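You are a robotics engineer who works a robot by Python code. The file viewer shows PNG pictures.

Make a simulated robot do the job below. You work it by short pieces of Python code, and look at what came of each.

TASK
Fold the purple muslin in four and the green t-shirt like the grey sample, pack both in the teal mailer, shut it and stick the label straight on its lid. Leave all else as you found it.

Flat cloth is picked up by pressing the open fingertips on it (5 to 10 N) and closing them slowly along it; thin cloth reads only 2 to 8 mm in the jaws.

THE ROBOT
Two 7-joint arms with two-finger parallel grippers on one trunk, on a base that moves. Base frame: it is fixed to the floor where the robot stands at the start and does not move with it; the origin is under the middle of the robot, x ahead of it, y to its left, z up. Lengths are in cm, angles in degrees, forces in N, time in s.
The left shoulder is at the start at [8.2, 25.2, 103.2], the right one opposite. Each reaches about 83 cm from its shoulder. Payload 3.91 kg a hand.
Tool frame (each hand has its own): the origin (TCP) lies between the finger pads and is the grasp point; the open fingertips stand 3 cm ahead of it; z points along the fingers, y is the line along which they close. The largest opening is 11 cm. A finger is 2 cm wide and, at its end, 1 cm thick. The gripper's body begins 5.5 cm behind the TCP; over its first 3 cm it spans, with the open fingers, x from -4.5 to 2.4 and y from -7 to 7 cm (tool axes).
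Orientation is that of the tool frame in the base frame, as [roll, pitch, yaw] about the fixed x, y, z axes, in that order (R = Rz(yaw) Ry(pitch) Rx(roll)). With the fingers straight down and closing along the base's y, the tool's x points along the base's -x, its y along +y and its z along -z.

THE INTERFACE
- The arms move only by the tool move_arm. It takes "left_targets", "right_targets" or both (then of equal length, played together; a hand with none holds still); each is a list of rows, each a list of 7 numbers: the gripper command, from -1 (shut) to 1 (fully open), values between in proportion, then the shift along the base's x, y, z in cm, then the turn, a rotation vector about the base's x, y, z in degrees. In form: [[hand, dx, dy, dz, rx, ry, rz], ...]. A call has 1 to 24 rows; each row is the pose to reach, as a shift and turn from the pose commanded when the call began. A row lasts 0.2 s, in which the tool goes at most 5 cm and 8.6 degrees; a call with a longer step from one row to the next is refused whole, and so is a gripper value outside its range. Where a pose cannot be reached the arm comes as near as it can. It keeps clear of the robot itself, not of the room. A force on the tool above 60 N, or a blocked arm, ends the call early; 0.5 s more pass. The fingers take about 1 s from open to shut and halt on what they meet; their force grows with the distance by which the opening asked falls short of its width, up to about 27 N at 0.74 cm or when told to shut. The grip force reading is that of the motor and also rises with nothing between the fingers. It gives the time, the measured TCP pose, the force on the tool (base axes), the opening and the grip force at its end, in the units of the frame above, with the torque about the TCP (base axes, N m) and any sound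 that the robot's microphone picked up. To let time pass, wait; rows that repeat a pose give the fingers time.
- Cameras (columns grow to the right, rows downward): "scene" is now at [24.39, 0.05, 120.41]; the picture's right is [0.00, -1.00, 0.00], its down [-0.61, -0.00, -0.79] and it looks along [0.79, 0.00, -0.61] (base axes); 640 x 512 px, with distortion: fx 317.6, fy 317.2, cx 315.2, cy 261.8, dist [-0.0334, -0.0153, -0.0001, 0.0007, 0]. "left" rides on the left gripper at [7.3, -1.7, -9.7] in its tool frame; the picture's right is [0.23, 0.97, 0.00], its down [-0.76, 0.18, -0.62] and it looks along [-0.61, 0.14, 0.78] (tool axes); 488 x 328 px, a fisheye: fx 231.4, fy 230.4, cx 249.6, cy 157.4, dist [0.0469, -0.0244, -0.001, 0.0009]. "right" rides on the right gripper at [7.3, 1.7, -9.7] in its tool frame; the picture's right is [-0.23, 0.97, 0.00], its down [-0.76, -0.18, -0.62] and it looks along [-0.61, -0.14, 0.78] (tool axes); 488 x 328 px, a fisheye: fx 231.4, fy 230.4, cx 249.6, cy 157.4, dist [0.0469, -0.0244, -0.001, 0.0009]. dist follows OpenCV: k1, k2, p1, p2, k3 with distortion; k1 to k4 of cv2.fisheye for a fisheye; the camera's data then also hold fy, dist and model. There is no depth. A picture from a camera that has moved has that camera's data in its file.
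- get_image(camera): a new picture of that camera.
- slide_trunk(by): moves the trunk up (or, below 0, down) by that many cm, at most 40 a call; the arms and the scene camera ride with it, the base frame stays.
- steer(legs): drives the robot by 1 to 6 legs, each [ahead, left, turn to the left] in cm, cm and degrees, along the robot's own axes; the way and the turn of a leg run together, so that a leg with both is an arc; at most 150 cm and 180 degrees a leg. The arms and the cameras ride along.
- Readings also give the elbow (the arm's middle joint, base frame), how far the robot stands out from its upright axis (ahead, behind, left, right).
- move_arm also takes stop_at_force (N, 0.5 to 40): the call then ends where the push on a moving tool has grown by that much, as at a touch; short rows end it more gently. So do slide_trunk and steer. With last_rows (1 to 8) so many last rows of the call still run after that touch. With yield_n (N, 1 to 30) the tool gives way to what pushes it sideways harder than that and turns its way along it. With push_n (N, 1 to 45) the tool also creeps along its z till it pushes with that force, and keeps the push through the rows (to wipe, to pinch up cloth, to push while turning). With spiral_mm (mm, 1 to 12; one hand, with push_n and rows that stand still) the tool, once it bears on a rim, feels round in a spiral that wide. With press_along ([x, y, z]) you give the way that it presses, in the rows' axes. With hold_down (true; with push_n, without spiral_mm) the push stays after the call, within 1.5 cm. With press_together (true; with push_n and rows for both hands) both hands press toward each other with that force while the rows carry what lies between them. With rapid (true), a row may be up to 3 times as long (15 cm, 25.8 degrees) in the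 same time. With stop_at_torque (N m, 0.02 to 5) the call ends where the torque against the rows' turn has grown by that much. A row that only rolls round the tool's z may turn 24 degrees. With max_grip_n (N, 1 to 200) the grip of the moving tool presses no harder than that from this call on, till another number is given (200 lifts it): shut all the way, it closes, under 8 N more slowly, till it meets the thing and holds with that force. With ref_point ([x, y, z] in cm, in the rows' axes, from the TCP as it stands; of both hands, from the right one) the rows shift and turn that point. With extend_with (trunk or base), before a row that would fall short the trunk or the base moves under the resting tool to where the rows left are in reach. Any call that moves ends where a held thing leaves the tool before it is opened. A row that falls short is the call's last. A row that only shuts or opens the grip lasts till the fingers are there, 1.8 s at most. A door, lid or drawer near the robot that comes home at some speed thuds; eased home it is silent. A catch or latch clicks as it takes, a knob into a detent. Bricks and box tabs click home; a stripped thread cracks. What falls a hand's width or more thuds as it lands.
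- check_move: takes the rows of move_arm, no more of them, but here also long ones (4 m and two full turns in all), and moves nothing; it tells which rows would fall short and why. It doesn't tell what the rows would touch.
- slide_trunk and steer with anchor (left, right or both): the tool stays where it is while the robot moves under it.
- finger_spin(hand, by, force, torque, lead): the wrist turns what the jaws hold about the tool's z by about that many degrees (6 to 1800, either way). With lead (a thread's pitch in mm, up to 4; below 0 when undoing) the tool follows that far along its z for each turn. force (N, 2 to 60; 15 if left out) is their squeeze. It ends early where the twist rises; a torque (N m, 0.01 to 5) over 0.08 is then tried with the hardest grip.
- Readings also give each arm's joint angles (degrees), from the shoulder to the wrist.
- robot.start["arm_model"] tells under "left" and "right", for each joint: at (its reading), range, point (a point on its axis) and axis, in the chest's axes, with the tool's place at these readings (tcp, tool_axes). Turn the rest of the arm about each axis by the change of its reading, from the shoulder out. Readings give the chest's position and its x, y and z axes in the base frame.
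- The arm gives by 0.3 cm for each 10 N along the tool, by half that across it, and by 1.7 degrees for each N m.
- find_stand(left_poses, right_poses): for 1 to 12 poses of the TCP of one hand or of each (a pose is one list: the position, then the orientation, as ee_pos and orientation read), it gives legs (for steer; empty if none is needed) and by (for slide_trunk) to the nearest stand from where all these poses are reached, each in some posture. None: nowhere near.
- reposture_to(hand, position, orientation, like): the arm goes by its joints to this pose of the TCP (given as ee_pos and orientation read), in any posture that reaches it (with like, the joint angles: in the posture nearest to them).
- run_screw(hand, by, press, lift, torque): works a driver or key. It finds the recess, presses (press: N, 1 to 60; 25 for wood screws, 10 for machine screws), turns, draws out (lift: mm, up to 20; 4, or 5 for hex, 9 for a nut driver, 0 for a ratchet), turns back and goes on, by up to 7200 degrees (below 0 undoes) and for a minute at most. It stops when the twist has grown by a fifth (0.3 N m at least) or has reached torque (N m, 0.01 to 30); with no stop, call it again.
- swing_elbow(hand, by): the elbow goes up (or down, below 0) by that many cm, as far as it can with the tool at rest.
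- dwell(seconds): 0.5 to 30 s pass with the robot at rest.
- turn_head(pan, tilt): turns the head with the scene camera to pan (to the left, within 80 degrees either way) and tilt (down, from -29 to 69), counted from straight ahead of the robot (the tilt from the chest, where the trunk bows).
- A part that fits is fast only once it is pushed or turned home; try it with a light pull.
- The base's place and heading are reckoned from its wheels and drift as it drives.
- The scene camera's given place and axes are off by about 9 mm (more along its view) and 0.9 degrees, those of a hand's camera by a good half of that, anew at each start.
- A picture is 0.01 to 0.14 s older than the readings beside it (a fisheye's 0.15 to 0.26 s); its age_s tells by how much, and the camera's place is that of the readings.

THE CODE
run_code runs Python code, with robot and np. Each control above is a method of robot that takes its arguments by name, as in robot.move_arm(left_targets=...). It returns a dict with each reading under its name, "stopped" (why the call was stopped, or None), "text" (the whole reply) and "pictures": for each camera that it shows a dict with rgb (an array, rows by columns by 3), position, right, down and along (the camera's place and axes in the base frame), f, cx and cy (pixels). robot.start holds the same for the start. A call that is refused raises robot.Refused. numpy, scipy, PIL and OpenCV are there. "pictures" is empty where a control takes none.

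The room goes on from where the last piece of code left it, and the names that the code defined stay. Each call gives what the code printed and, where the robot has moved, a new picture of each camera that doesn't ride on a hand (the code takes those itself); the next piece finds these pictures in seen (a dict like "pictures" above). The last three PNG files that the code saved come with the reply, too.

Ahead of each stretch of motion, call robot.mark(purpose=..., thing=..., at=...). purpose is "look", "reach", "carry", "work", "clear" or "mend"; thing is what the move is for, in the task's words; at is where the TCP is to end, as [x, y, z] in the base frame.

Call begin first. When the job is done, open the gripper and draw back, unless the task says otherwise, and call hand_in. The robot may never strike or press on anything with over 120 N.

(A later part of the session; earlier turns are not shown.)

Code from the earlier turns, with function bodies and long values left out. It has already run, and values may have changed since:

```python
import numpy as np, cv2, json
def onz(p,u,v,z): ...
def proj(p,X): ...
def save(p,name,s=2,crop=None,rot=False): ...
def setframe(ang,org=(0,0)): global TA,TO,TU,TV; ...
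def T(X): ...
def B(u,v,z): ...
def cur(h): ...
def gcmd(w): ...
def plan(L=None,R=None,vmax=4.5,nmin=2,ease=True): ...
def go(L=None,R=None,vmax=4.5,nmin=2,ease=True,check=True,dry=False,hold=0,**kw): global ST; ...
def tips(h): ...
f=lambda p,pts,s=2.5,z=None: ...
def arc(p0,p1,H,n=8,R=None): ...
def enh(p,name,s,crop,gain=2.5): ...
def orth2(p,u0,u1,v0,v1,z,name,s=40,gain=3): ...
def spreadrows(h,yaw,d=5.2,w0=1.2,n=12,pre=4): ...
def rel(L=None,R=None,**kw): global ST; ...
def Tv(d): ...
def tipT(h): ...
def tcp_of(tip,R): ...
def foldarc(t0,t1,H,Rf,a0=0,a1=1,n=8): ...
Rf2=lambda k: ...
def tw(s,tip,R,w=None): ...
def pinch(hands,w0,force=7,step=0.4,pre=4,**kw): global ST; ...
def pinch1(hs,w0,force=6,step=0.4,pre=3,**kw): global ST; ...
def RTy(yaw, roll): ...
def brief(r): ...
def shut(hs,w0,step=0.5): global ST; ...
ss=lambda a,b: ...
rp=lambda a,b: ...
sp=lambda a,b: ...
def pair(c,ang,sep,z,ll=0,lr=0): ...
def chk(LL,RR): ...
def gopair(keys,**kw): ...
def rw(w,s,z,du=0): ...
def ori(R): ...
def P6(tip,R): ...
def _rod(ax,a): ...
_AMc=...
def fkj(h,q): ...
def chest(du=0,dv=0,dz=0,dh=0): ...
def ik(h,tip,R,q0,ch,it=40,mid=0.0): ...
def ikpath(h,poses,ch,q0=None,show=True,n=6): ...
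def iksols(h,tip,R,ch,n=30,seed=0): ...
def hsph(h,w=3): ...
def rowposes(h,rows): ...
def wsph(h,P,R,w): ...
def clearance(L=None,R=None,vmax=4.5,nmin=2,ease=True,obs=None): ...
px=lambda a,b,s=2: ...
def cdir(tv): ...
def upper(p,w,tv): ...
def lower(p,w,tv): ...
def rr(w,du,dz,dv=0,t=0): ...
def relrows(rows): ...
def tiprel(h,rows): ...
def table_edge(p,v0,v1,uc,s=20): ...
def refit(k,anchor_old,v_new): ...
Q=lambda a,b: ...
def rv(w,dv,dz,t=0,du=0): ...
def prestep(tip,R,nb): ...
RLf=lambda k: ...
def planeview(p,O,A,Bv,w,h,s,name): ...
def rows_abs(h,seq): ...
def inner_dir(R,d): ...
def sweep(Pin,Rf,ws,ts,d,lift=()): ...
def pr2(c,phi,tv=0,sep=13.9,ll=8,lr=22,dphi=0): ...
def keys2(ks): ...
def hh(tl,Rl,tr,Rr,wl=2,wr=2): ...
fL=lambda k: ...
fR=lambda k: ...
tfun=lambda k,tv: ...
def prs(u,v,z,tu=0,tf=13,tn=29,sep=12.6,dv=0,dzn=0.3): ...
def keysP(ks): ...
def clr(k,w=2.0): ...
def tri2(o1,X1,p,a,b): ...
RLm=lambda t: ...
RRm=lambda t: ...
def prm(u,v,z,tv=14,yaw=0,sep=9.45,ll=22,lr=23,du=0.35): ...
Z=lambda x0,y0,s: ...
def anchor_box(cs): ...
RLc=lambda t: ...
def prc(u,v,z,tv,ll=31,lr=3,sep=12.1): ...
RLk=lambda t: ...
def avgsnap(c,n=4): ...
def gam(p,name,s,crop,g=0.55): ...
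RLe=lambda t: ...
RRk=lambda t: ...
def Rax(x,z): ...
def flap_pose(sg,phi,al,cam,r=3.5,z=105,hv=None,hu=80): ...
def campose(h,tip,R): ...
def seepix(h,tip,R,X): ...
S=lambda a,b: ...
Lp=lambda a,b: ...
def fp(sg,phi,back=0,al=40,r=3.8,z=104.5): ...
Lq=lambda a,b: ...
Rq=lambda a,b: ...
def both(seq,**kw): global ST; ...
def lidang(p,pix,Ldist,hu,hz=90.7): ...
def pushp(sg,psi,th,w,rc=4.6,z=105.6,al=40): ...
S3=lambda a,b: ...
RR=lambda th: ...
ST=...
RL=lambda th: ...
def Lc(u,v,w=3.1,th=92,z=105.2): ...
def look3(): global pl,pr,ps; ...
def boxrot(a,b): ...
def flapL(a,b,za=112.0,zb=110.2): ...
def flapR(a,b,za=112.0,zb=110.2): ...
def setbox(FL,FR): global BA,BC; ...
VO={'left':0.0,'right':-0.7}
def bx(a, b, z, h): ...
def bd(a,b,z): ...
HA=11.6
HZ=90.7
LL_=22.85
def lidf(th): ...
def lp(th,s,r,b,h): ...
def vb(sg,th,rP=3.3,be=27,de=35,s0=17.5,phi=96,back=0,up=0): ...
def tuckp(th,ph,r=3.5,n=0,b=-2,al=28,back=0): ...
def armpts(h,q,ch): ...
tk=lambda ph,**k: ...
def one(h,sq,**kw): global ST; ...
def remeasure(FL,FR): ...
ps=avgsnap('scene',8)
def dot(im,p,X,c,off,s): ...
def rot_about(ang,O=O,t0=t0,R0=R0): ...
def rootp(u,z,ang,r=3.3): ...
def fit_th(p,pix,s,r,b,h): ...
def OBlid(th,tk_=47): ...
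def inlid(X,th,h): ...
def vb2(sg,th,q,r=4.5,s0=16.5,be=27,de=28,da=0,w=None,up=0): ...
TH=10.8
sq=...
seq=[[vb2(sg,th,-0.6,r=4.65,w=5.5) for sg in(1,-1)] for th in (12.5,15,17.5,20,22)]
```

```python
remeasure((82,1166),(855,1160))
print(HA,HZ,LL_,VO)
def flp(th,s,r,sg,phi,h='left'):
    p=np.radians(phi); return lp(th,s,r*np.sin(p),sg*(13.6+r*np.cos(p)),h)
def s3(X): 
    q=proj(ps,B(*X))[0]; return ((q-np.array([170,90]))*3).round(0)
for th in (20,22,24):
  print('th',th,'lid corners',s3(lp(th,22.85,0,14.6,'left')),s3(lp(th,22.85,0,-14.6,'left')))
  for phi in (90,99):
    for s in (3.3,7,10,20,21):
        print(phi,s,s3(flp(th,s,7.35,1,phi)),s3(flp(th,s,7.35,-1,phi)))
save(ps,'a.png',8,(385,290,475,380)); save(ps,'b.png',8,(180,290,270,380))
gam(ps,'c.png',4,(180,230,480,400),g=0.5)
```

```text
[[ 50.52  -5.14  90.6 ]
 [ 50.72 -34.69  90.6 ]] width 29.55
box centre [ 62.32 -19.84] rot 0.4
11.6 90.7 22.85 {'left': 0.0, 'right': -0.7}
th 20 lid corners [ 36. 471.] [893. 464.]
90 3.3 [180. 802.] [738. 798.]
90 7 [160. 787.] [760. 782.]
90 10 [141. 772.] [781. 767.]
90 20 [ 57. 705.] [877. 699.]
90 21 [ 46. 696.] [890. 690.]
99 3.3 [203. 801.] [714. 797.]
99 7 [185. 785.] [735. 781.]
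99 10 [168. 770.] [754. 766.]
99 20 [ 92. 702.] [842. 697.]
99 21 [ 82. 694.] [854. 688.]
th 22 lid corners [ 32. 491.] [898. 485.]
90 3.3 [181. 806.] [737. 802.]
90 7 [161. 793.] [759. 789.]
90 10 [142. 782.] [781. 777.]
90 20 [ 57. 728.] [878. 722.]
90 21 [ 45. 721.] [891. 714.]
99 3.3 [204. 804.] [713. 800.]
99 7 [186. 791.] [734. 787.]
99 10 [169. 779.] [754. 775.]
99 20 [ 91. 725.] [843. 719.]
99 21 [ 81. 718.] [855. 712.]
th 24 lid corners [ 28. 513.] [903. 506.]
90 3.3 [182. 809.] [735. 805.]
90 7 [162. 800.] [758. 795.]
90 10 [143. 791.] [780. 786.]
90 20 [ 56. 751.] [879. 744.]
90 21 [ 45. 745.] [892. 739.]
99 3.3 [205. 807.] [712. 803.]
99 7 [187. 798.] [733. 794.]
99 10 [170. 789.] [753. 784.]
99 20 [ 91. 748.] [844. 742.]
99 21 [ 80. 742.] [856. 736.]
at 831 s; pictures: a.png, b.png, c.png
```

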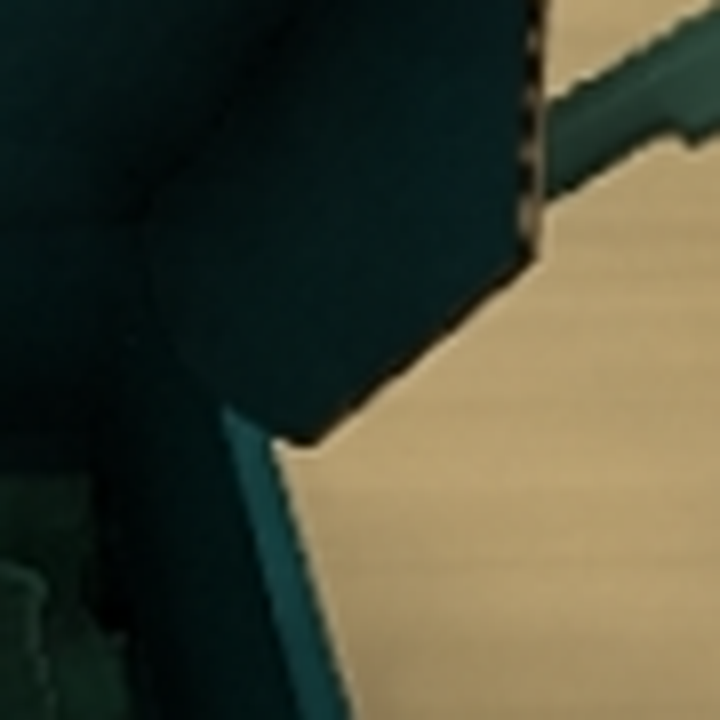

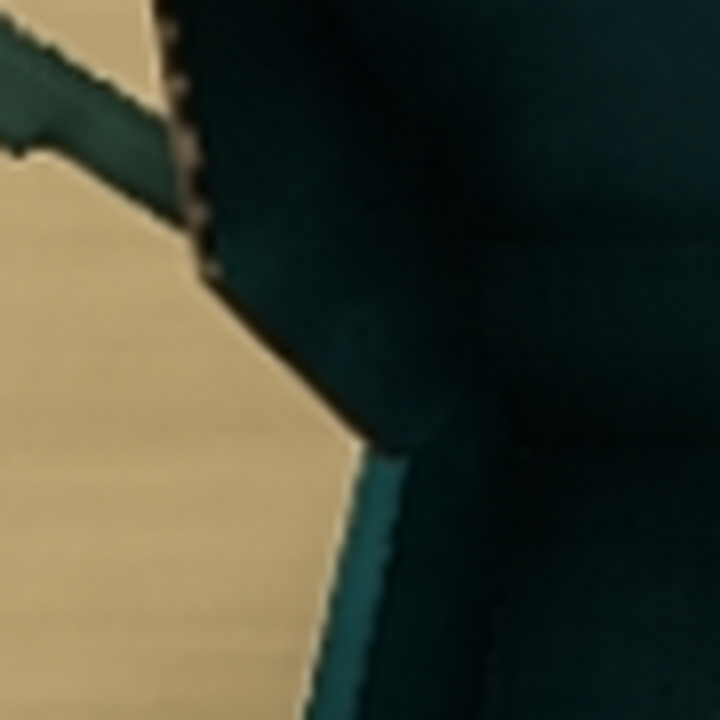

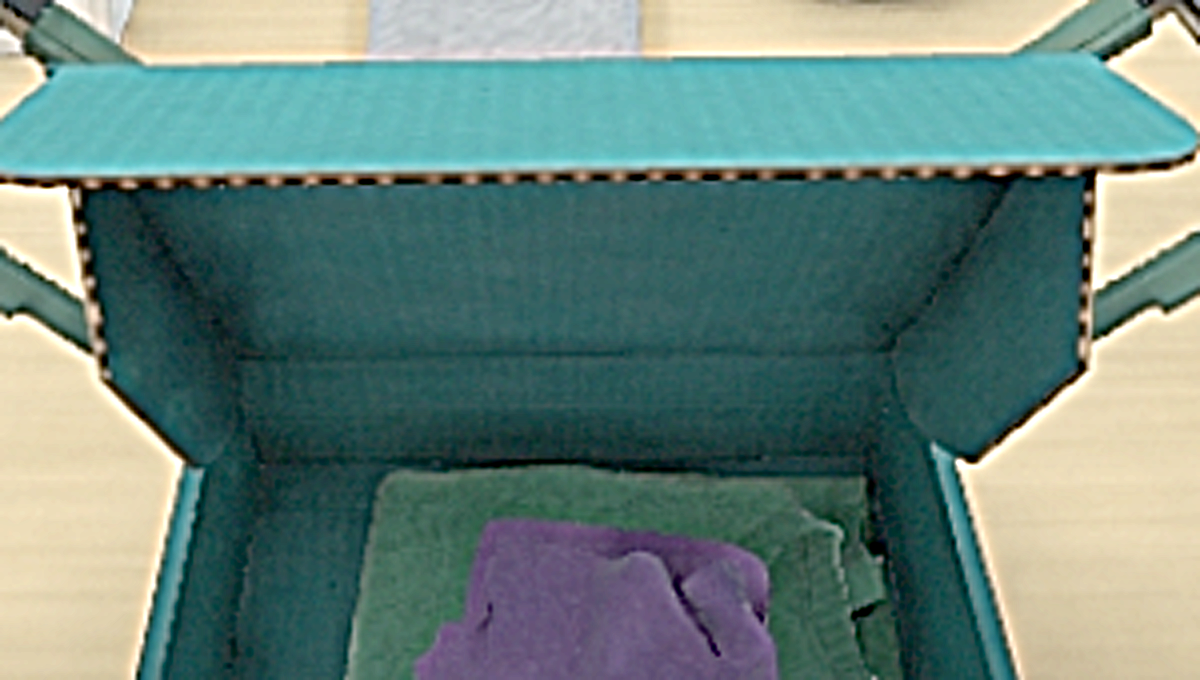

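```python
for sg,h in((1,'left'),(-1,'right')):
    print(h,tipT(h),[vb2(sg,th,-0.6,r=4.65,w=5.5)[0].round(2) for th in (20,21)])
    print([inlid(T(x),20,h) for x in tips(h)])
for de in (28,22):
  seq=[[vb2(sg,th,-0.6,r=4.65,w=5.5,s0=16.3,de=de,da=max(0,(th-40)/25*5)) for sg in(1,-1)] for th in (25,30,35,40,45,50,55,60,65)]
  print(robot.check_move(left_targets=rows_abs('left',[s[0] for s in seq]),right_targets=rows_abs('right',[s[1] for s in seq]))['text'])
```

```text
left [ 66.95  -7.6  104.4 ] [array([ 66.63,  -7.64, 104.7 ]), array([ 66.39,  -7.64, 104.57])]
[array([16.2 , -0.3 , 10.55]), array([14.44, -0.81, 11.36]), array([16.02,  4.39, 13.07]), array([14.26,  3.89, 13.87])]
right [ 66.68 -32.7  104.49] [array([ 66.79, -32.68, 104.7 ]), array([ 66.55, -32.68, 104.57])]
[array([ 16.26,   4.91, -12.99]), array([ 14.51,   4.44, -13.84]), array([ 16.41,  -0.12, -10.54]), array([ 14.66,  -0.58, -11.38])]
every row is in reach
every row is in reach
at 831 s; pictures: scene
```

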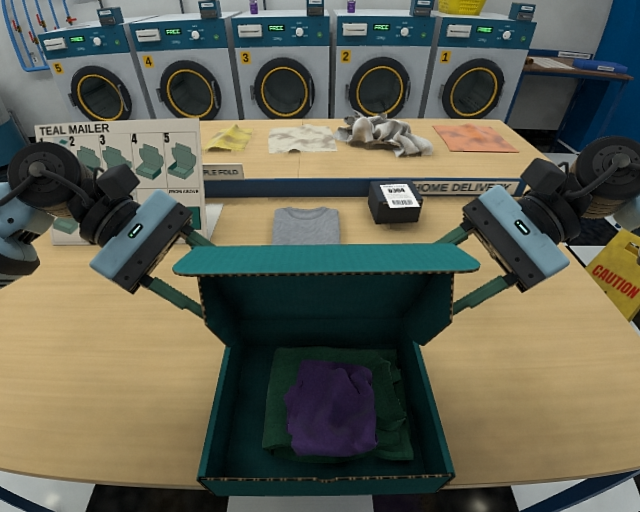

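```python
robot.mark(purpose='work',thing='teal mailer lid',at=list(map(float,B(*vb2(1,34,-0.6,r=4.65,w=5.5,s0=15.9)[0]))))
seq=[[vb2(sg,th,-0.6,r=4.65,w=5.5,s0=s0) for sg in(1,-1)] for th,s0 in ((22.5,16.1),(25,16.05),(27.5,16.0),(30,15.95),(32,15.9),(34,15.9))]
both(seq); look3()
```

```text
l tip [ 63.8   -7.69 102.11] ori [-141.3, -37.8, -127.9] F [0.17 1.96 2.5 ] M [0.04 0.01 0.  ] w 5.37 gf 1.4 q7 -81.9 elb [ 47.  33. 110.]
r tip [ 63.89 -32.69 102.05] ori [141.1, -37.9, 168.0] F [-0.03 -2.75  2.3 ] M [-0.07 -0.04  0.02] w 5.59 gf 0.8 q7 -92.7 elb [ 45. -72. 114.]
t 832.8 base [ 21.66 -18.3 ] 19.8 stopped None []
at 833 s; pictures: scene, s.png, l.png, r.png
```

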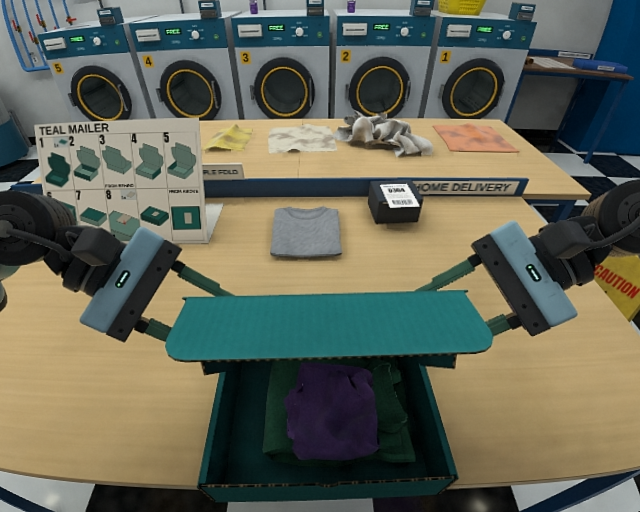

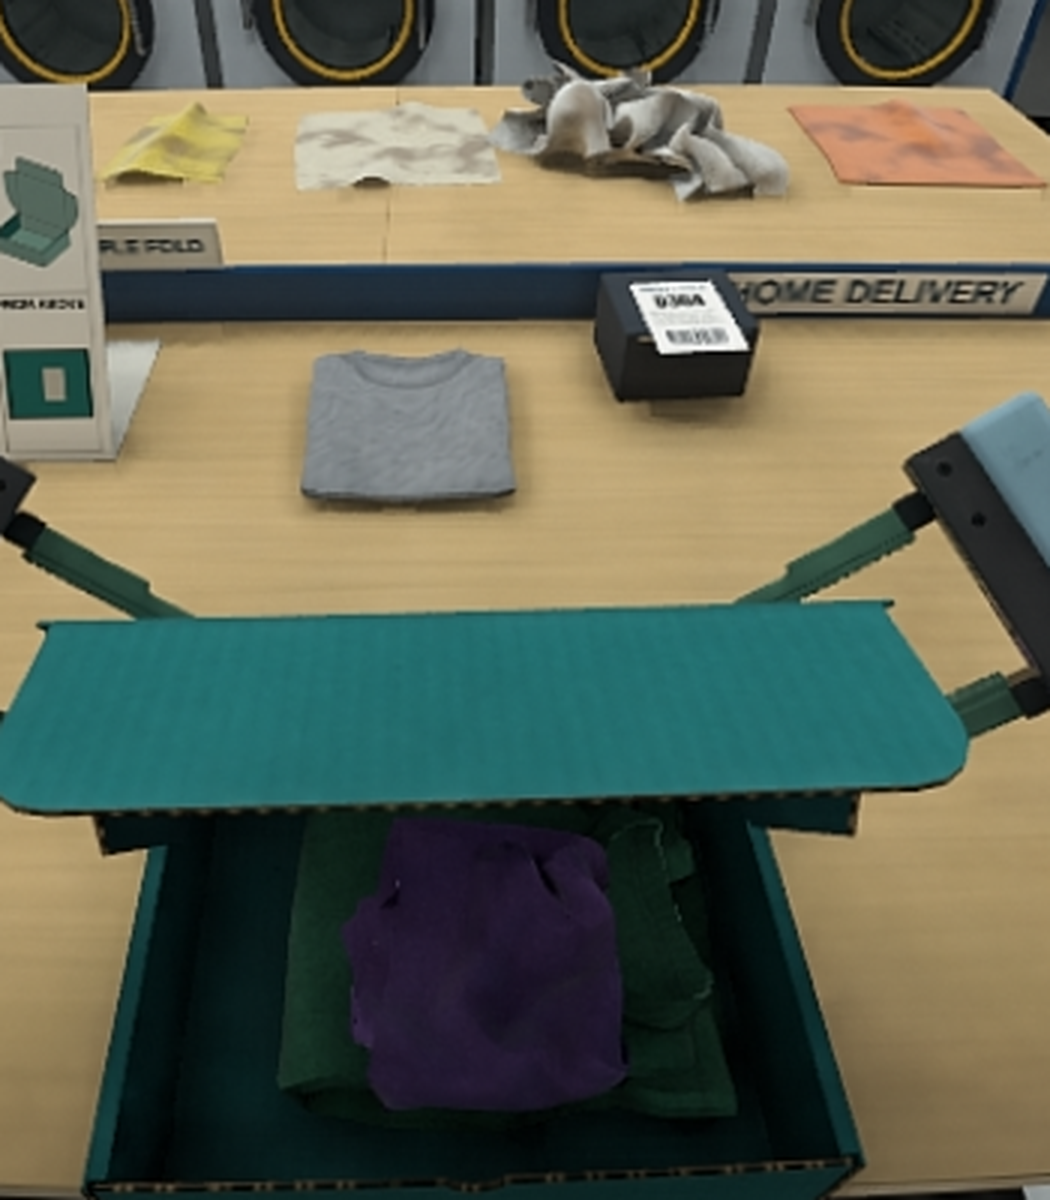

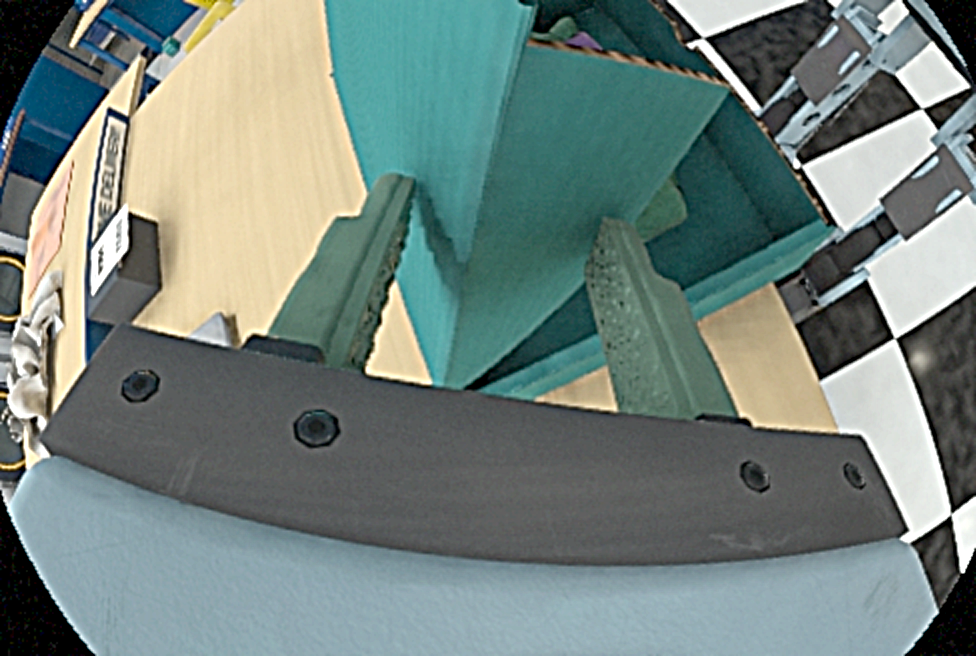

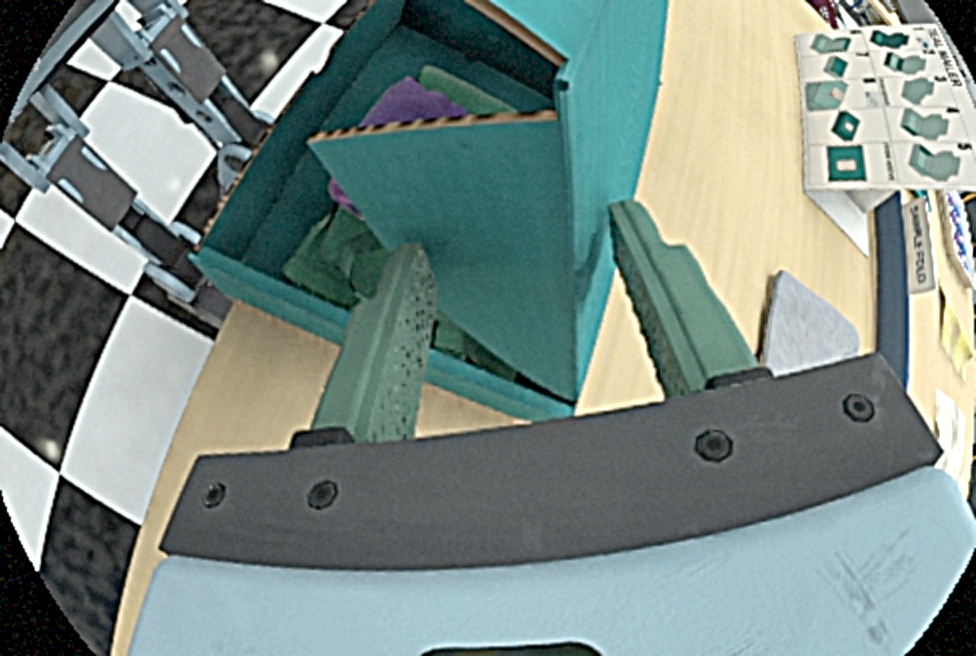

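```python
remeasure((85,1189),(864,1162))
print(fit_th(ps,np.array(S3(40,624)),22.85,0,14.3,'left'),fit_th(ps,np.array(S3(892,602)),22.85,0,-14.3,'left'))
for th in (30,32):
  print(th,s3(lp(th,22.85,0,13.6,'left')),s3(lp(th,22.85,0,-13.6,'left')),s3(flp(th,20,7.35,1,99)),s3(flp(th,20,7.35,-1,99)))
for sg,h in((1,'left'),(-1,'right')):
    print(h,[inlid(T(x),31,h) for x in tips(h)])
gam(ps,'c.png',3,(140,260,520,510),g=0.5)
```

```text
[[ 49.77  -5.47  90.6 ]
 [ 50.65 -34.98  90.6 ]] width 29.52
box centre [ 61.9  -19.87] rot 1.7
(np.float64(31.8), np.float64(7.2)) (np.float64(31.8), np.float64(7.9))
30 [ 41. 597.] [889. 576.] [ 90. 834.] [851. 812.]
32 [ 39. 622.] [893. 600.] [ 91. 856.] [850. 834.]
left [array([15.6 ,  0.04, 10.44]), array([13.85, -0.5 , 11.25]), array([15.34,  4.75, 12.99]), array([13.59,  4.22, 13.8 ])]
right [array([ 15.62,   5.47, -12.96]), array([ 13.89,   4.97, -13.83]), array([ 15.84,   0.45, -10.51]), array([ 14.11,  -0.05, -11.38])]
at 833 s; pictures: c.png
```

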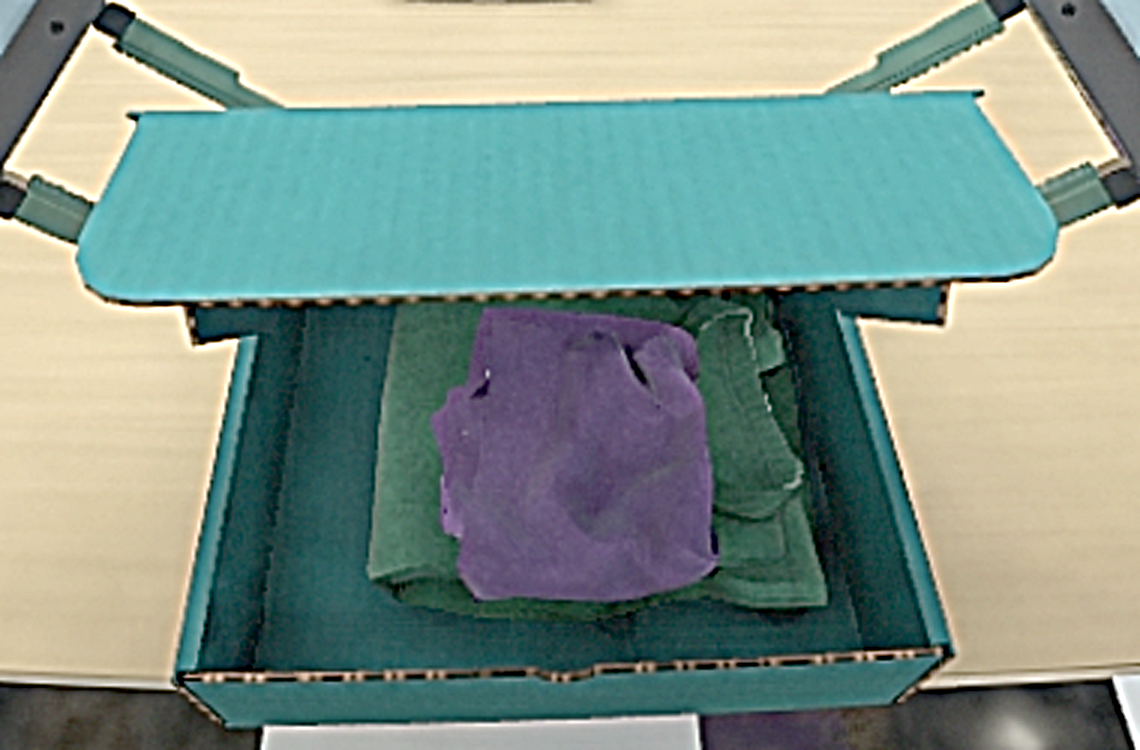

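```python
robot.mark(purpose='work',thing='teal mailer lid',at=list(map(float,B(*vb2(1,50,-0.6,r=4.8,w=5.5,s0=15.5,da=1.0)[0]))))
seq=[[vb2(sg,th,-0.6,r=4.8,w=5.5,s0=15.5,da=da) for sg in(1,-1)] for th,da in ((34,0),(37,0.1),(40,0.25),(43,0.45),(46,0.7),(48.5,0.9),(50,1.0))]
print(seq[0][0][0],seq[0][1][0])
both(seq); look3()
```

```text
[ 63.2   -7.66 101.62] [ 63.92 -32.69 101.62]
l tip [61.55 -7.71 98.46] ori [-131.4, -24.0, -131.4] F [0.57 0.11 3.  ] M [ 0.03 -0.   -0.04] w 5.37 gf 0.9 q7 -83.3 elb [ 43.  36. 109.]
r tip [ 62.29 -32.75  98.41] ori [131.8, -23.4, 173.9] F [ 0.77 -2.61  1.7 ] M [-0.08  0.08  0.16] w 5.59 gf 0.2 q7 -100.0 elb [ 41. -74. 113.]
t 834.6 base [ 21.66 -18.31] 19.8 stopped None []
at 835 s; pictures: scene, s.png, l.png, r.png
```

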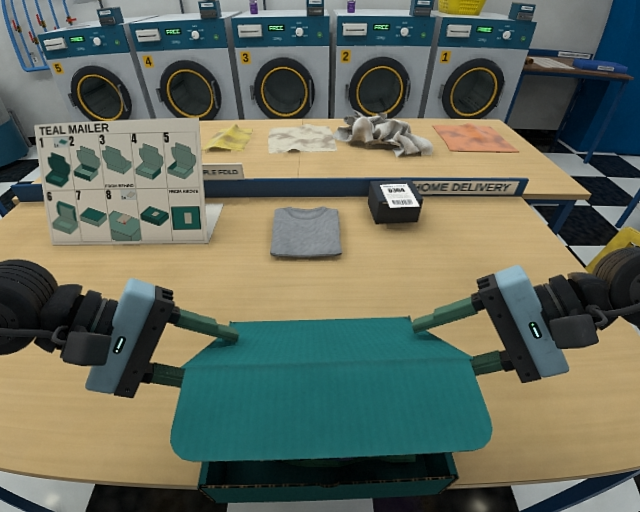

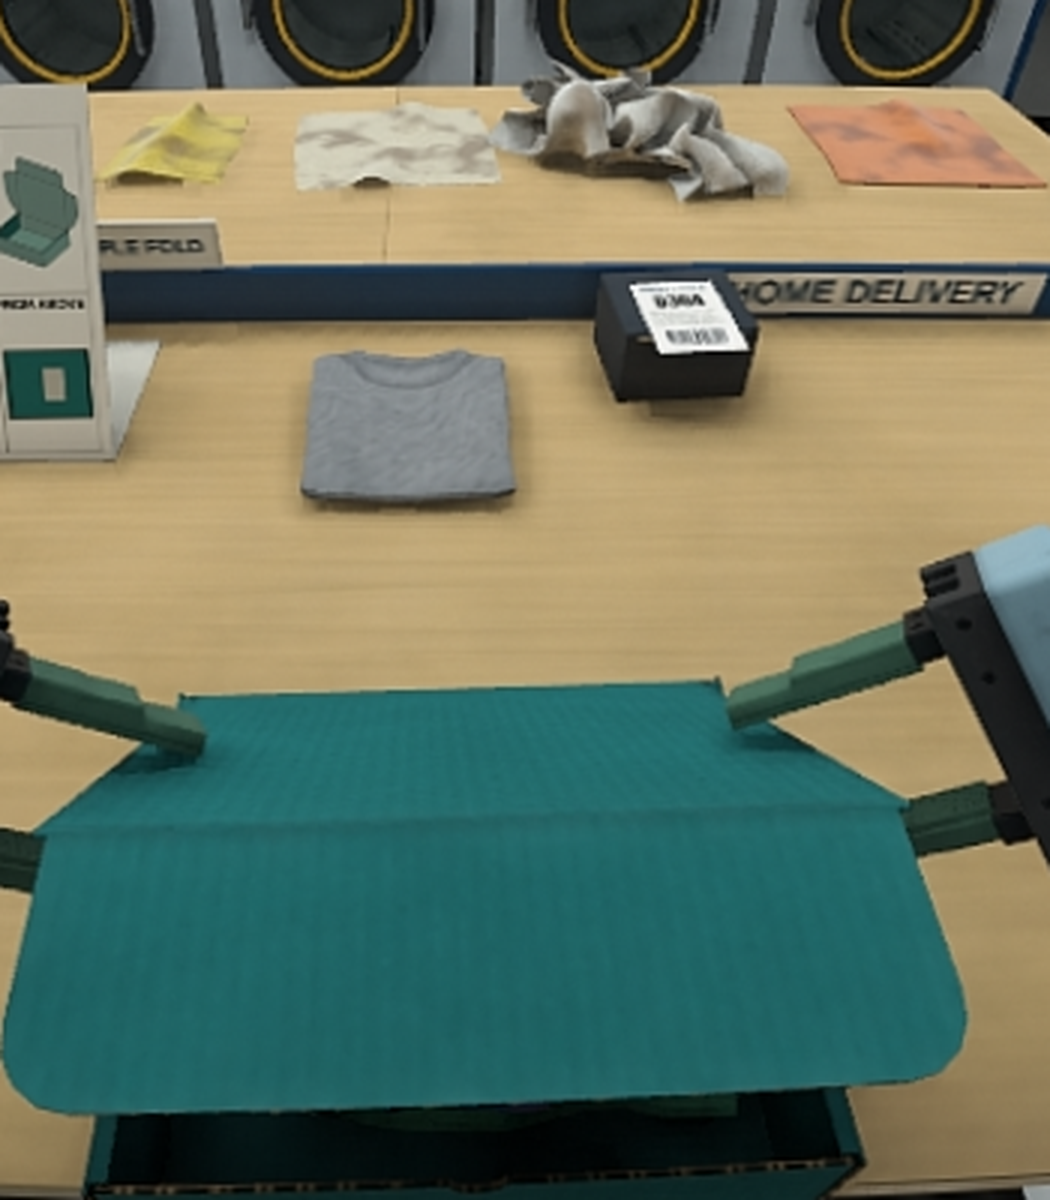

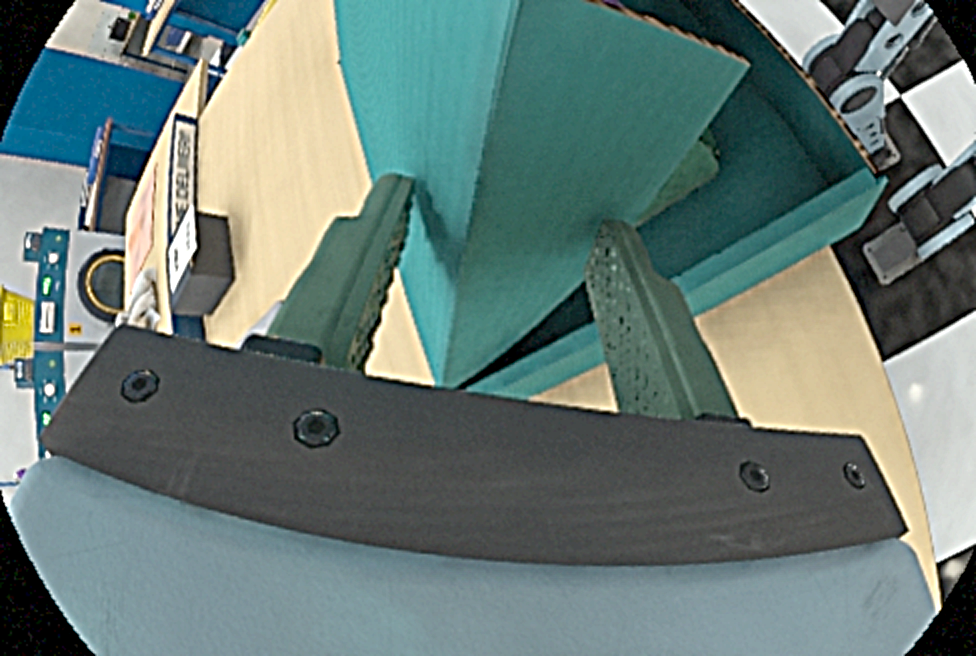

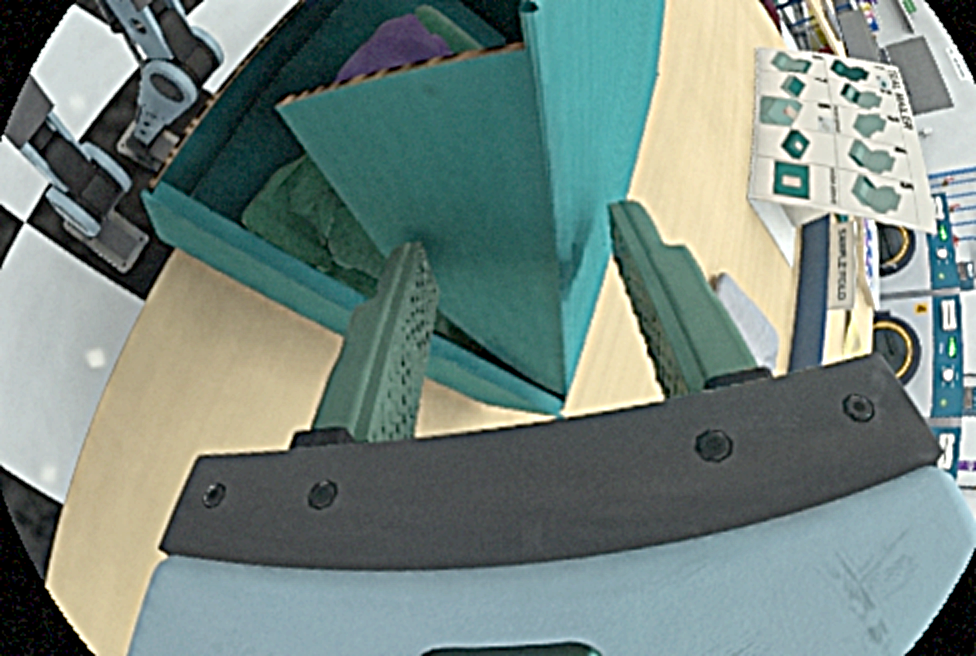

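```python
print(fit_th(ps,np.array(S3(35,833)),22.85,0,13.9,'left'),fit_th(ps,np.array(S3(910,803)),22.85,0,-13.9,'left'))
print(s3(lp(47,0,0,14.3,'left')),s3(lp(47,0,0,-14.3,'left')))
for sg,h in((1,'left'),(-1,'right')):
    print(h,[inlid(T(x),47,h) for x in tips(h)])
print(ST['text'])
```

```text
(np.float64(48.2), np.float64(3.0)) (np.float64(47.8), np.float64(3.0))
[189. 689.] [710. 675.]
left [array([14.77,  0.09, 10.55]), array([13.03, -0.42, 11.38]), array([14.51,  4.89, 12.95]), array([12.77,  4.37, 13.79])]
right [array([ 14.45,   5.  , -13.03]), array([ 12.72,   4.47, -13.88]), array([ 14.73,   0.03, -10.49]), array([ 13.  ,  -0.5 , -11.33])]
time_s: 834.6
left_ee_pos: [57.25, 13.6, 100.27]
left_orientation: [-131.4, -24.0, -131.4]
left_contact_force: [0.5, 0.3, 3.0]
left_ft_torque: [0.03, 0.01, -0.04]
left_gripper_width: 5.37
left_finger_force: 0.9
left_joint angles: [88.9, 65.4, -67.1, 131.8, -79.9, 46.1, -83.3]
left_elbow: [25.9, 45.99, 109.0]
right_ee_pos: [68.08, -14.13, 100.25]
right_orientation: [131.8, -23.4, 173.9]
right_contact_force: [1.6, -2.2, 1.7]
right_ft_torque: [-0.1, 0.05, 0.16]
right_gripper_width: 5.59
right_finger_force: 0.2
right_joint angles: [102.9, 70.6, -82.5, 127.6, -65.1, 44.3, -100.0]
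right_elbow: [61.59, -58.0, 112.61]
left joints allow a turn about the tool's z of: [90.0, -260.0]
right joints allow a turn about the tool's z of: [300.0, -70.0]
trunk travel left (down, up): [-41.5, 9.9]
robot x, y, heading: [24.4, -11.89, 19.8]
stands out: [45.0, 28.0, 61.0, 62.0]
chest position: [28.24, -10.88, 116.04]
chest axes: [[0.8508, 0.3058, -0.4274], [-0.3382, 0.9411, 0.0], [0.4023, 0.1445, 0.904]]
head pan, tilt: [-0.1, 42.0]
at 835 s; pictures: none, as the robot has not moved
```

```python
print(_AMc['right']['rg'],_AMc['left']['rg'])
ch=chest()
for h in('left','right'): print(armpts(h,np.array(ST[h+'_joint angles']),ch),tipT(h))
```

```text
[[ -66.  170.]
 [ -23.  147.]
 [-147.  147.]
 [   2.  144.]
 [-164.  164.]
 [-115.  115.]
 [-172.  172.]] [[ -66.  170.]
 [ -23.  147.]
 [-147.  147.]
 [   2.  144.]
 [-164.  164.]
 [-115.  115.]
 [-172.  172.]]
[array([ 27.,  -0., 115.]), array([ 42.,  36., 109.]), array([ 59.,  10., 112.]), array([ 59.,   5., 108.])] [61.55 -7.71 98.46]
[array([ 27., -37., 115.]), array([ 41., -74., 113.]), array([ 60., -50., 112.]), array([ 61., -46., 108.])] [ 62.29 -32.75  98.41]
at 835 s; pictures: none, as the robot has not moved
```

```python
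def vf(th,ph,r=5.2,be=27,de=50,b=-7.5,gap=0.5,da=0,w=None,n=0):
    "right hand at the tuck flap: lower finger's leading corner on the flap at r, upper finger over the lid"
    S_,Rn=lidf(th); Lf=bd(0,1,0); bb=np.radians(be); d=np.radians(de); e,nn=lidf(th+ph)
    z0=np.sin(bb)*Rn-np.cos(bb)*S_; y=np.cos(bb)*Rn+np.sin(bb)*S_; z=np.cos(d)*z0+np.sin(d)*Lf; x=np.cos(d)*Lf-np.sin(d)*z0
    P=lp(th,LL_,0,b,'right')+r*e-(0.2+n)*nn+bd(da,0,0)
    if w is None: w=(r*np.sin(np.radians(ph))+0.2+gap)/np.cos(bb)
    return P-w/2*y-1.0*x,Rax(x,z),w
p0=vb2(-1,62,-0.6,r=4.8,w=5.5,s0=14.5)
for du in (0,-6,-12):
  ch=chest(du)
  for be,de in((27,50),(27,65),(40,60),(50,55),(15,70)):
    poses=[p0[:2]]+[vf(th,ph,be=be,de=de)[:2] for th,ph in((62,35),(62,75),(64,104),(75,104))]
    q=None;out=[]
    for p in poses:
        q,e=ikpath('right',[p],ch,q0=q,show=False); out.append((round(e,1),int(q[3]),int(q[5])))
    print(du,be,de,out,q.round(0))
```

```text
0 27 50 [(0.0, 134, 32), (7.9, 142, 40), (5.9, 142, 43), (4.3, 142, 47), (4.4, 142, 35)] [  19.   56.  -20.  142. -106.   36.  -79.]
0 27 65 [(0.0, 134, 32), (4.8, 142, 26), (2.5, 142, 21), (0.8, 142, 16), (0.2, 142, 6)] [  63.   77.  -75.  142.  -75.    7. -102.]
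0 40 60 [(0.0, 134, 32), (4.3, 142, 33), (1.9, 142, 30), (0.3, 142, 26), (0.6, 142, 16)] [ 69.  75. -74. 142. -98.  17. -62.]
0 50 55 [(0.0, 134, 32), (3.3, 142, 41), (0.8, 142, 37), (0.0, 140, 34), (0.3, 142, 25)] [  82.   73.  -82.  142. -103.   25.  -43.]
0 15 70 [(0.0, 134, 32), (4.3, 142, 22), (2.2, 142, 16), (0.3, 142, 10), (0.0, 139, 9)] [  46.   75.  -60.  140.  -29.   10. -163.]
-6 27 50 [(0.0, 122, 35), (3.6, 142, 34), (1.6, 142, 33), (0.1, 142, 32), (0.5, 142, 23)] [  69.   70.  -71.  142. -140.   23.  -31.]
-6 27 65 [(0.0, 122, 35), (0.7, 142, 19), (0.0, 137, 17), (0.0, 133, 17), (0.0, 132, 10)] [  75.   71.  -79.  133.  -60.   10. -112.]
-6 40 60 [(0.0, 122, 35), (0.1, 142, 27), (0.0, 135, 26), (0.0, 131, 24), (0.0, 133, 13)] [ 92.  70. -93. 133. -83.  14. -71.]
-6 50 55 [(0.0, 122, 35), (0.0, 139, 36), (0.0, 132, 35), (0.0, 128, 33), (0.0, 131, 22)] [ 98.  67. -94. 132. -88.  23. -53.]
-6 15 70 [(0.0, 122, 35), (0.4, 142, 15), (0.0, 137, 14), (0.0, 132, 16), (0.0, 130, 15)] [  57.   69.  -62.  131.  -37.   15. -150.]
-12 27 50 [(0.0, 109, 40), (0.0, 140, 31), (0.0, 134, 28), (0.0, 130, 25), (0.0, 132, 18)] [  90.   66.  -87.  133. -135.   19.  -30.]
-12 27 65 [(0.0, 109, 40), (0.0, 132, 22), (0.0, 126, 22), (0.0, 121, 23), (0.0, 121, 16)] [  77.   65.  -76.  122.  -52.   17. -116.]
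-12 40 60 [(0.0, 109, 40), (0.0, 130, 30), (0.0, 123, 30), (0.0, 119, 29), (0.0, 121, 19)] [ 92.  64. -88. 122. -66.  19. -86.]
-12 50 55 [(0.0, 109, 40), (0.0, 126, 38), (0.0, 119, 38), (0.0, 115, 36), (0.0, 119, 25)] [ 99.  61. -92. 120. -73.  26. -67.]
-12 15 70 [(0.0, 109, 40), (0.0, 131, 19), (0.0, 126, 21), (0.0, 120, 22), (0.0, 119, 21)] [  64.   63.  -63.  120.  -39.   21. -145.]
at 835 s; pictures: none, as the robot has not moved
```

```python
def vw(sg,th,w,bu=10.8,s0=14.5,da=0,lift=0): return vb2(sg,th,bu+0.454*w-13.6,r=0.891*w-0.15-lift,w=w,s0=s0,da=da)
st=[(48,8,10.55),(48.5,10,10.6),(49.5,11,10.7),(51.5,11,10.8),(54.5,11,10.8),(57.5,11,10.8),(60.5,11,10.8),(62.5,11,10.8),(63,11,10.8)]
seq=[[vw(sg,th,w,bu) for sg in(1,-1)] for th,w,bu in st]
print(seq[0][0][0],seq[0][1][0],seq[-1][0][0],seq[-1][1][0])
# lowest point of the hand's body at the end
for h,(tp_,R_,w_) in zip(('left','right'),seq[-1]):
    A,ra=wsph(h,B(*tcp_of(tp_,R_)),R_,w_); print(h,(A[:,2]-ra).min())
robot.mark(purpose='work',thing='teal mailer lid',at=list(map(float,B(*seq[-1][0][0]))))
both(seq,stop_at_force=12); look3()
```

```text
[60.86 -7.12 97.43] [ 61.62 -33.37  97.43] [58.9  -6.24 92.84] [ 59.72 -34.36  92.84]
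left 87.63318309167833
right 87.63318309167833
l tip [58.98 -6.29 92.86] ori [-125.6, -12.3, -133.2] F [ 0.4  -0.67  3.3 ] M [-0.04 -0.03  0.  ] w 10.99 gf 0.0 q7 -86.8 elb [ 38.  37. 108.]
r tip [ 59.72 -34.39  92.87] ori [125.8, -12.4, 176.4] F [ 0.83 -1.25  2.  ] M [-0.1   0.1   0.14] w 10.99 gf 0.1 q7 -112.7 elb [ 37. -76. 112.]
t 837.9 base [ 21.66 -18.3 ] 19.8 stopped None []
at 838 s; pictures: scene, s.png, l.png, r.png
```

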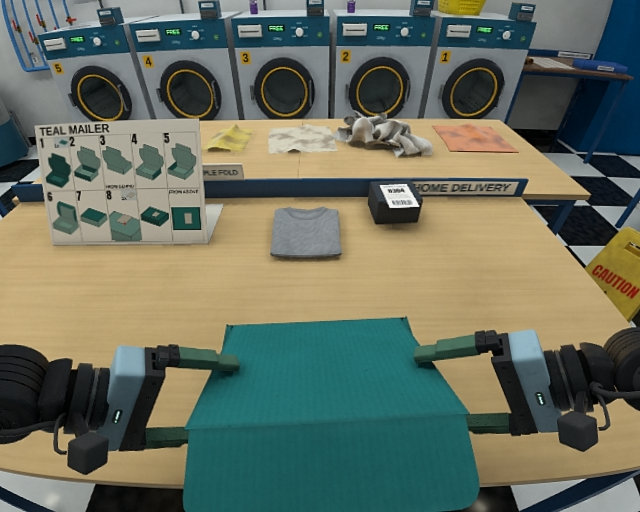

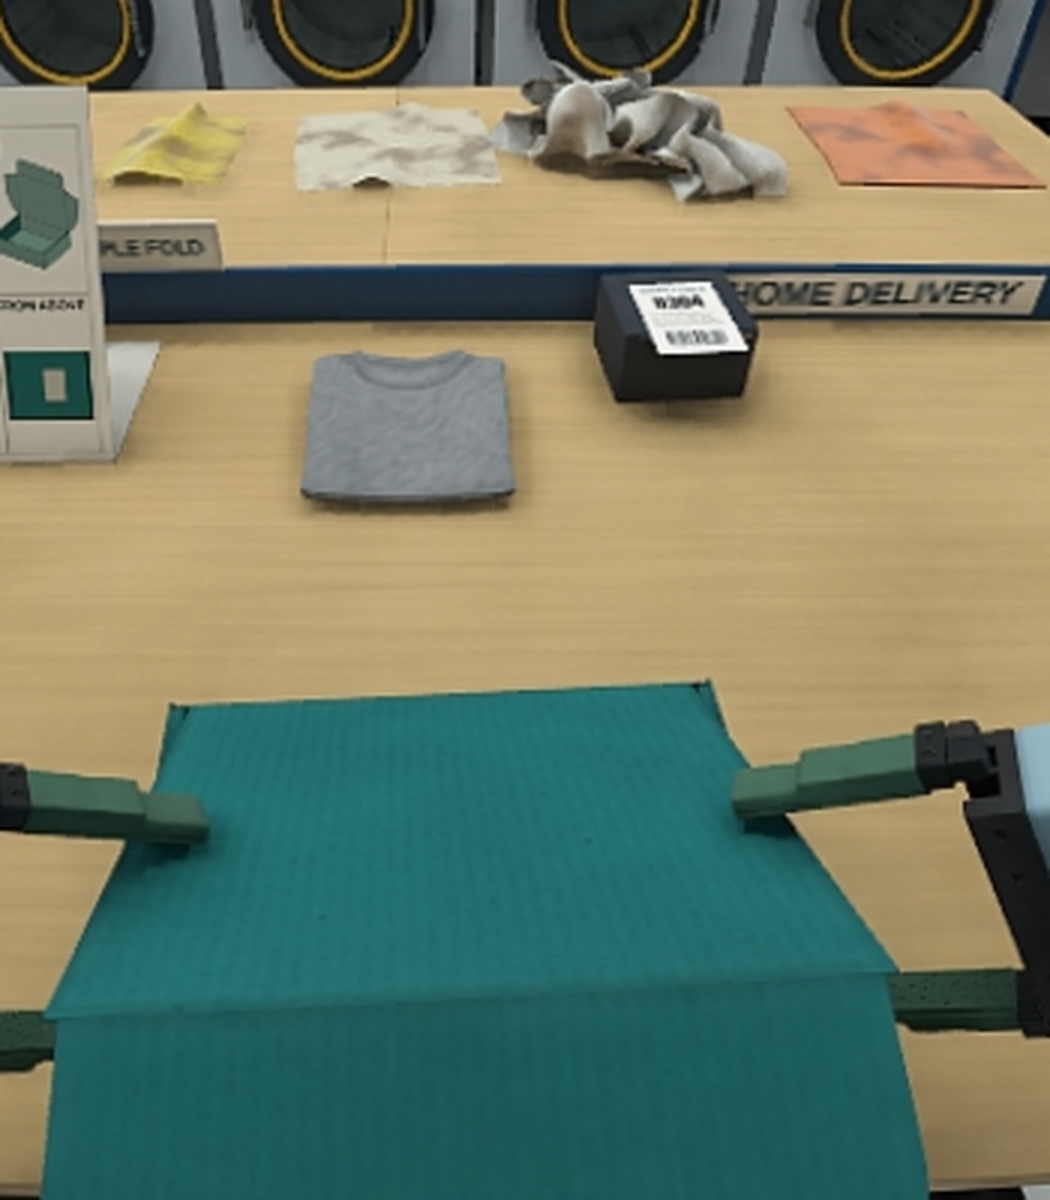

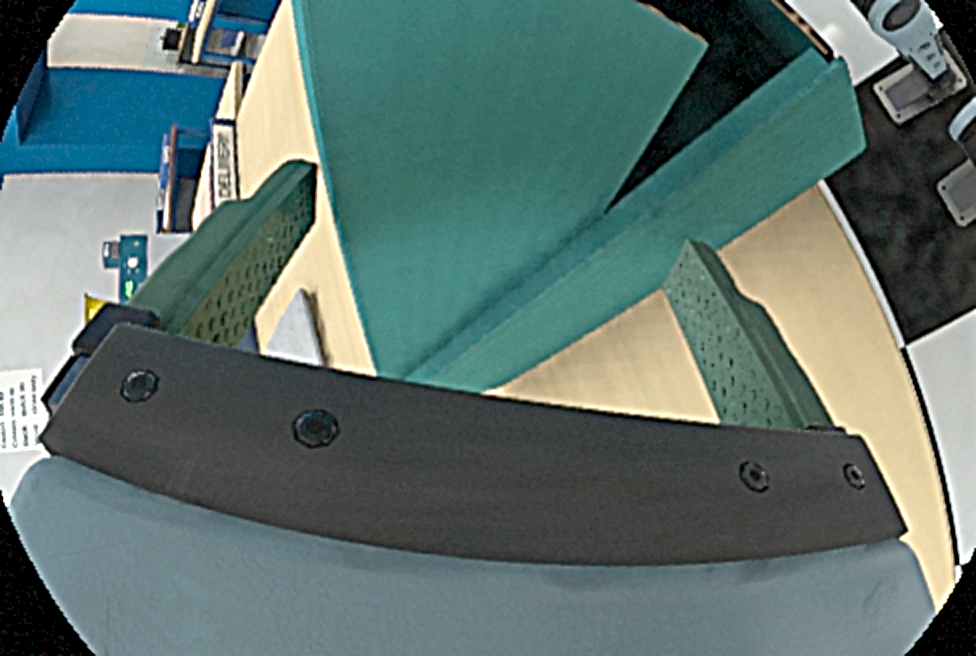

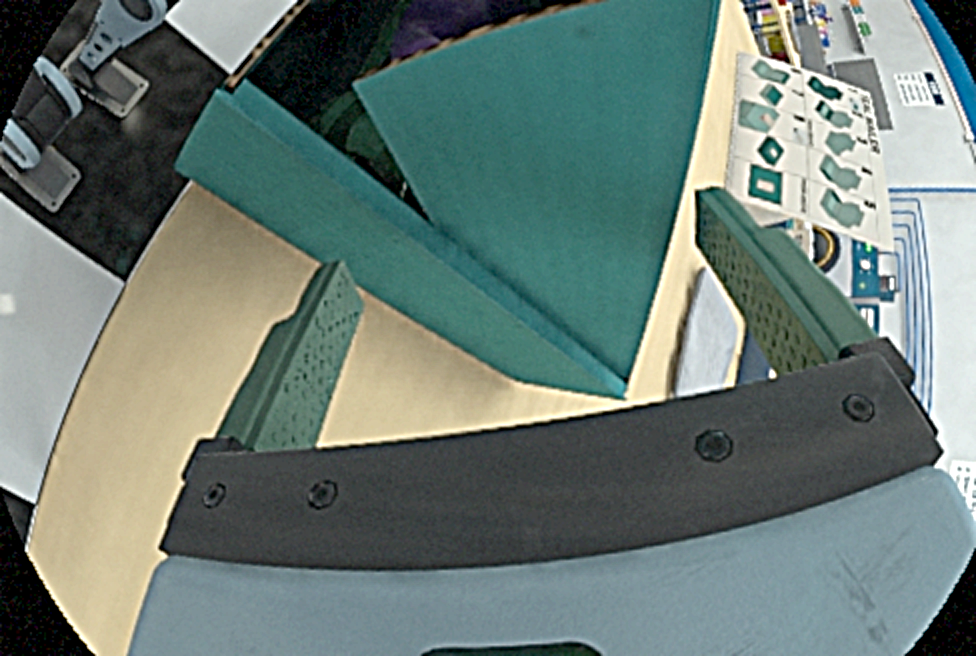

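```python
def fromhinge(Lp,Rp,S=S3):
    global BC,BA
    cs=np.array([T(onz(ps,*S(*x),90.7)) for x in(Lp,Rp)]); print(cs.round(2),'width',np.linalg.norm(cs[0]-cs[1]).round(2))
    FL,FR=cs[0][:2],cs[1][:2]; BA=np.degrees(np.arctan2(FR[0]-FL[0],FL[1]-FR[1])); a=np.radians(BA)
    BC=(FL+FR)/2-11.45*np.array([np.cos(a),np.sin(a)]); print('box centre',BC.round(2),'rot',round(BA,1))
print('before:'); fromhinge((180,694),(720,680))
fromhinge((170,703),(711,681))
print(fit_th(ps,np.array(S3(47,1017)),22.85,0,13.9,'left'),fit_th(ps,np.array(S3(898,971)),22.85,0,-13.9,'left'))
for sg,h in((1,'left'),(-1,'right')):
    print(h,[inlid(T(x),64,h) for x in tips(h)],[T(x).round(1) for x in tips(h)])
```

```text
before:
[[ 72.89  -4.61  90.7 ]
 [ 73.77 -34.29  90.7 ]] width 29.69
box centre [ 61.88 -19.79] rot 1.7
[[ 72.28  -4.18  90.7 ]
 [ 73.7  -33.78  90.7 ]] width 29.63
box centre [ 61.55 -19.53] rot 2.7
(np.float64(62.6), np.float64(4.1)) (np.float64(62.2), np.float64(0.8))
left [array([13.96, -0.69, 10.42]), array([12.17, -1.09, 11.23]), array([14.07,  9.07, 15.46]), array([12.28,  8.68, 16.27])] [array([60.4, -9.1, 97.4]), array([62.2, -8.3, 97. ]), array([55.8, -4.3, 88.7]), array([57.5, -3.4, 88.3])]
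right [array([ 14.64,   9.34, -16.1 ]), array([ 12.88,   8.95, -16.95]), array([ 14.38,  -0.48, -11.16]), array([ 12.62,  -0.86, -12.01])] [array([ 56.7, -36.6,  88.7]), array([ 58.5, -37.3,  88.3]), array([ 61. , -31.4,  97.4]), array([ 62.8, -32.2,  97. ])]
at 838 s; pictures: none, as the robot has not moved
```

```python
robot.mark(purpose='reach',thing='teal mailer',at=list(map(float,cur('left')[0]-0.6*TV)))
rel(L=[(11,0.015,-0.35,0),(11,0.025,-0.55,0)],R=[(11,-0.035,0.75,0),(11,-0.055,1.2,0)])
C0=B(BC[0],BC[1]-0.35,88); ref=C0-cur('right')[0]
fr=[0,0,0,0.05,0.18,0.36,0.56,0.75,0.9,0.98,1.0]
rows=[[1.0,*map(float,f_*(6.95*TU-0.12*TV)),0.0,0.0,-2.7*f_] for f_ in fr]
robot.mark(purpose='carry',thing='teal mailer',at=list(map(float,cur('left')[0]+6.95*TU)))
ST=robot.move_arm(left_targets=rows,right_targets=rows,push_n=5,press_together=True,ref_point=list(map(float,ref))); brief(ST); look3()
```

```text
l tip [58.99 -6.77 92.81] ori [-125.6, -12.4, -133.1] F [1.21 0.42 1.6 ] M [-0.02 -0.    0.1 ] w 10.99 gf 0.1 q7 -85.0 elb [ 38.  37. 108.]
r tip [ 59.74 -33.25  92.85] ori [125.9, -12.4, 176.3] F [ 0.77 -2.61  1.9 ] M [-0.12  0.08  0.17] w 10.99 gf 0.1 q7 -107.4 elb [ 38. -75. 111.]
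t 838.6 base [ 21.66 -18.3 ] 19.8 stopped None []
l tip [66.4  -6.89 92.69] ori [-126.3, -11.9, -135.9] F [-0.3   2.44  0.3 ] M [ 0.29  0.03 -0.07] w 10.99 gf 0.0 q7 -102.2 elb [ 43.  35. 106.]
r tip [ 66.03 -33.15  92.9 ] ori [126.2, -12.3, 173.6] F [ 0.12 -4.72  1.8 ] M [-0.24  0.07  0.18] w 10.99 gf 0.8 q7 -108.1 elb [ 41. -74. 110.]
t 841.1 base [ 21.66 -18.3 ] 19.8 stopped None []
at 841 s; pictures: scene, s.png, l.png, r.png
```

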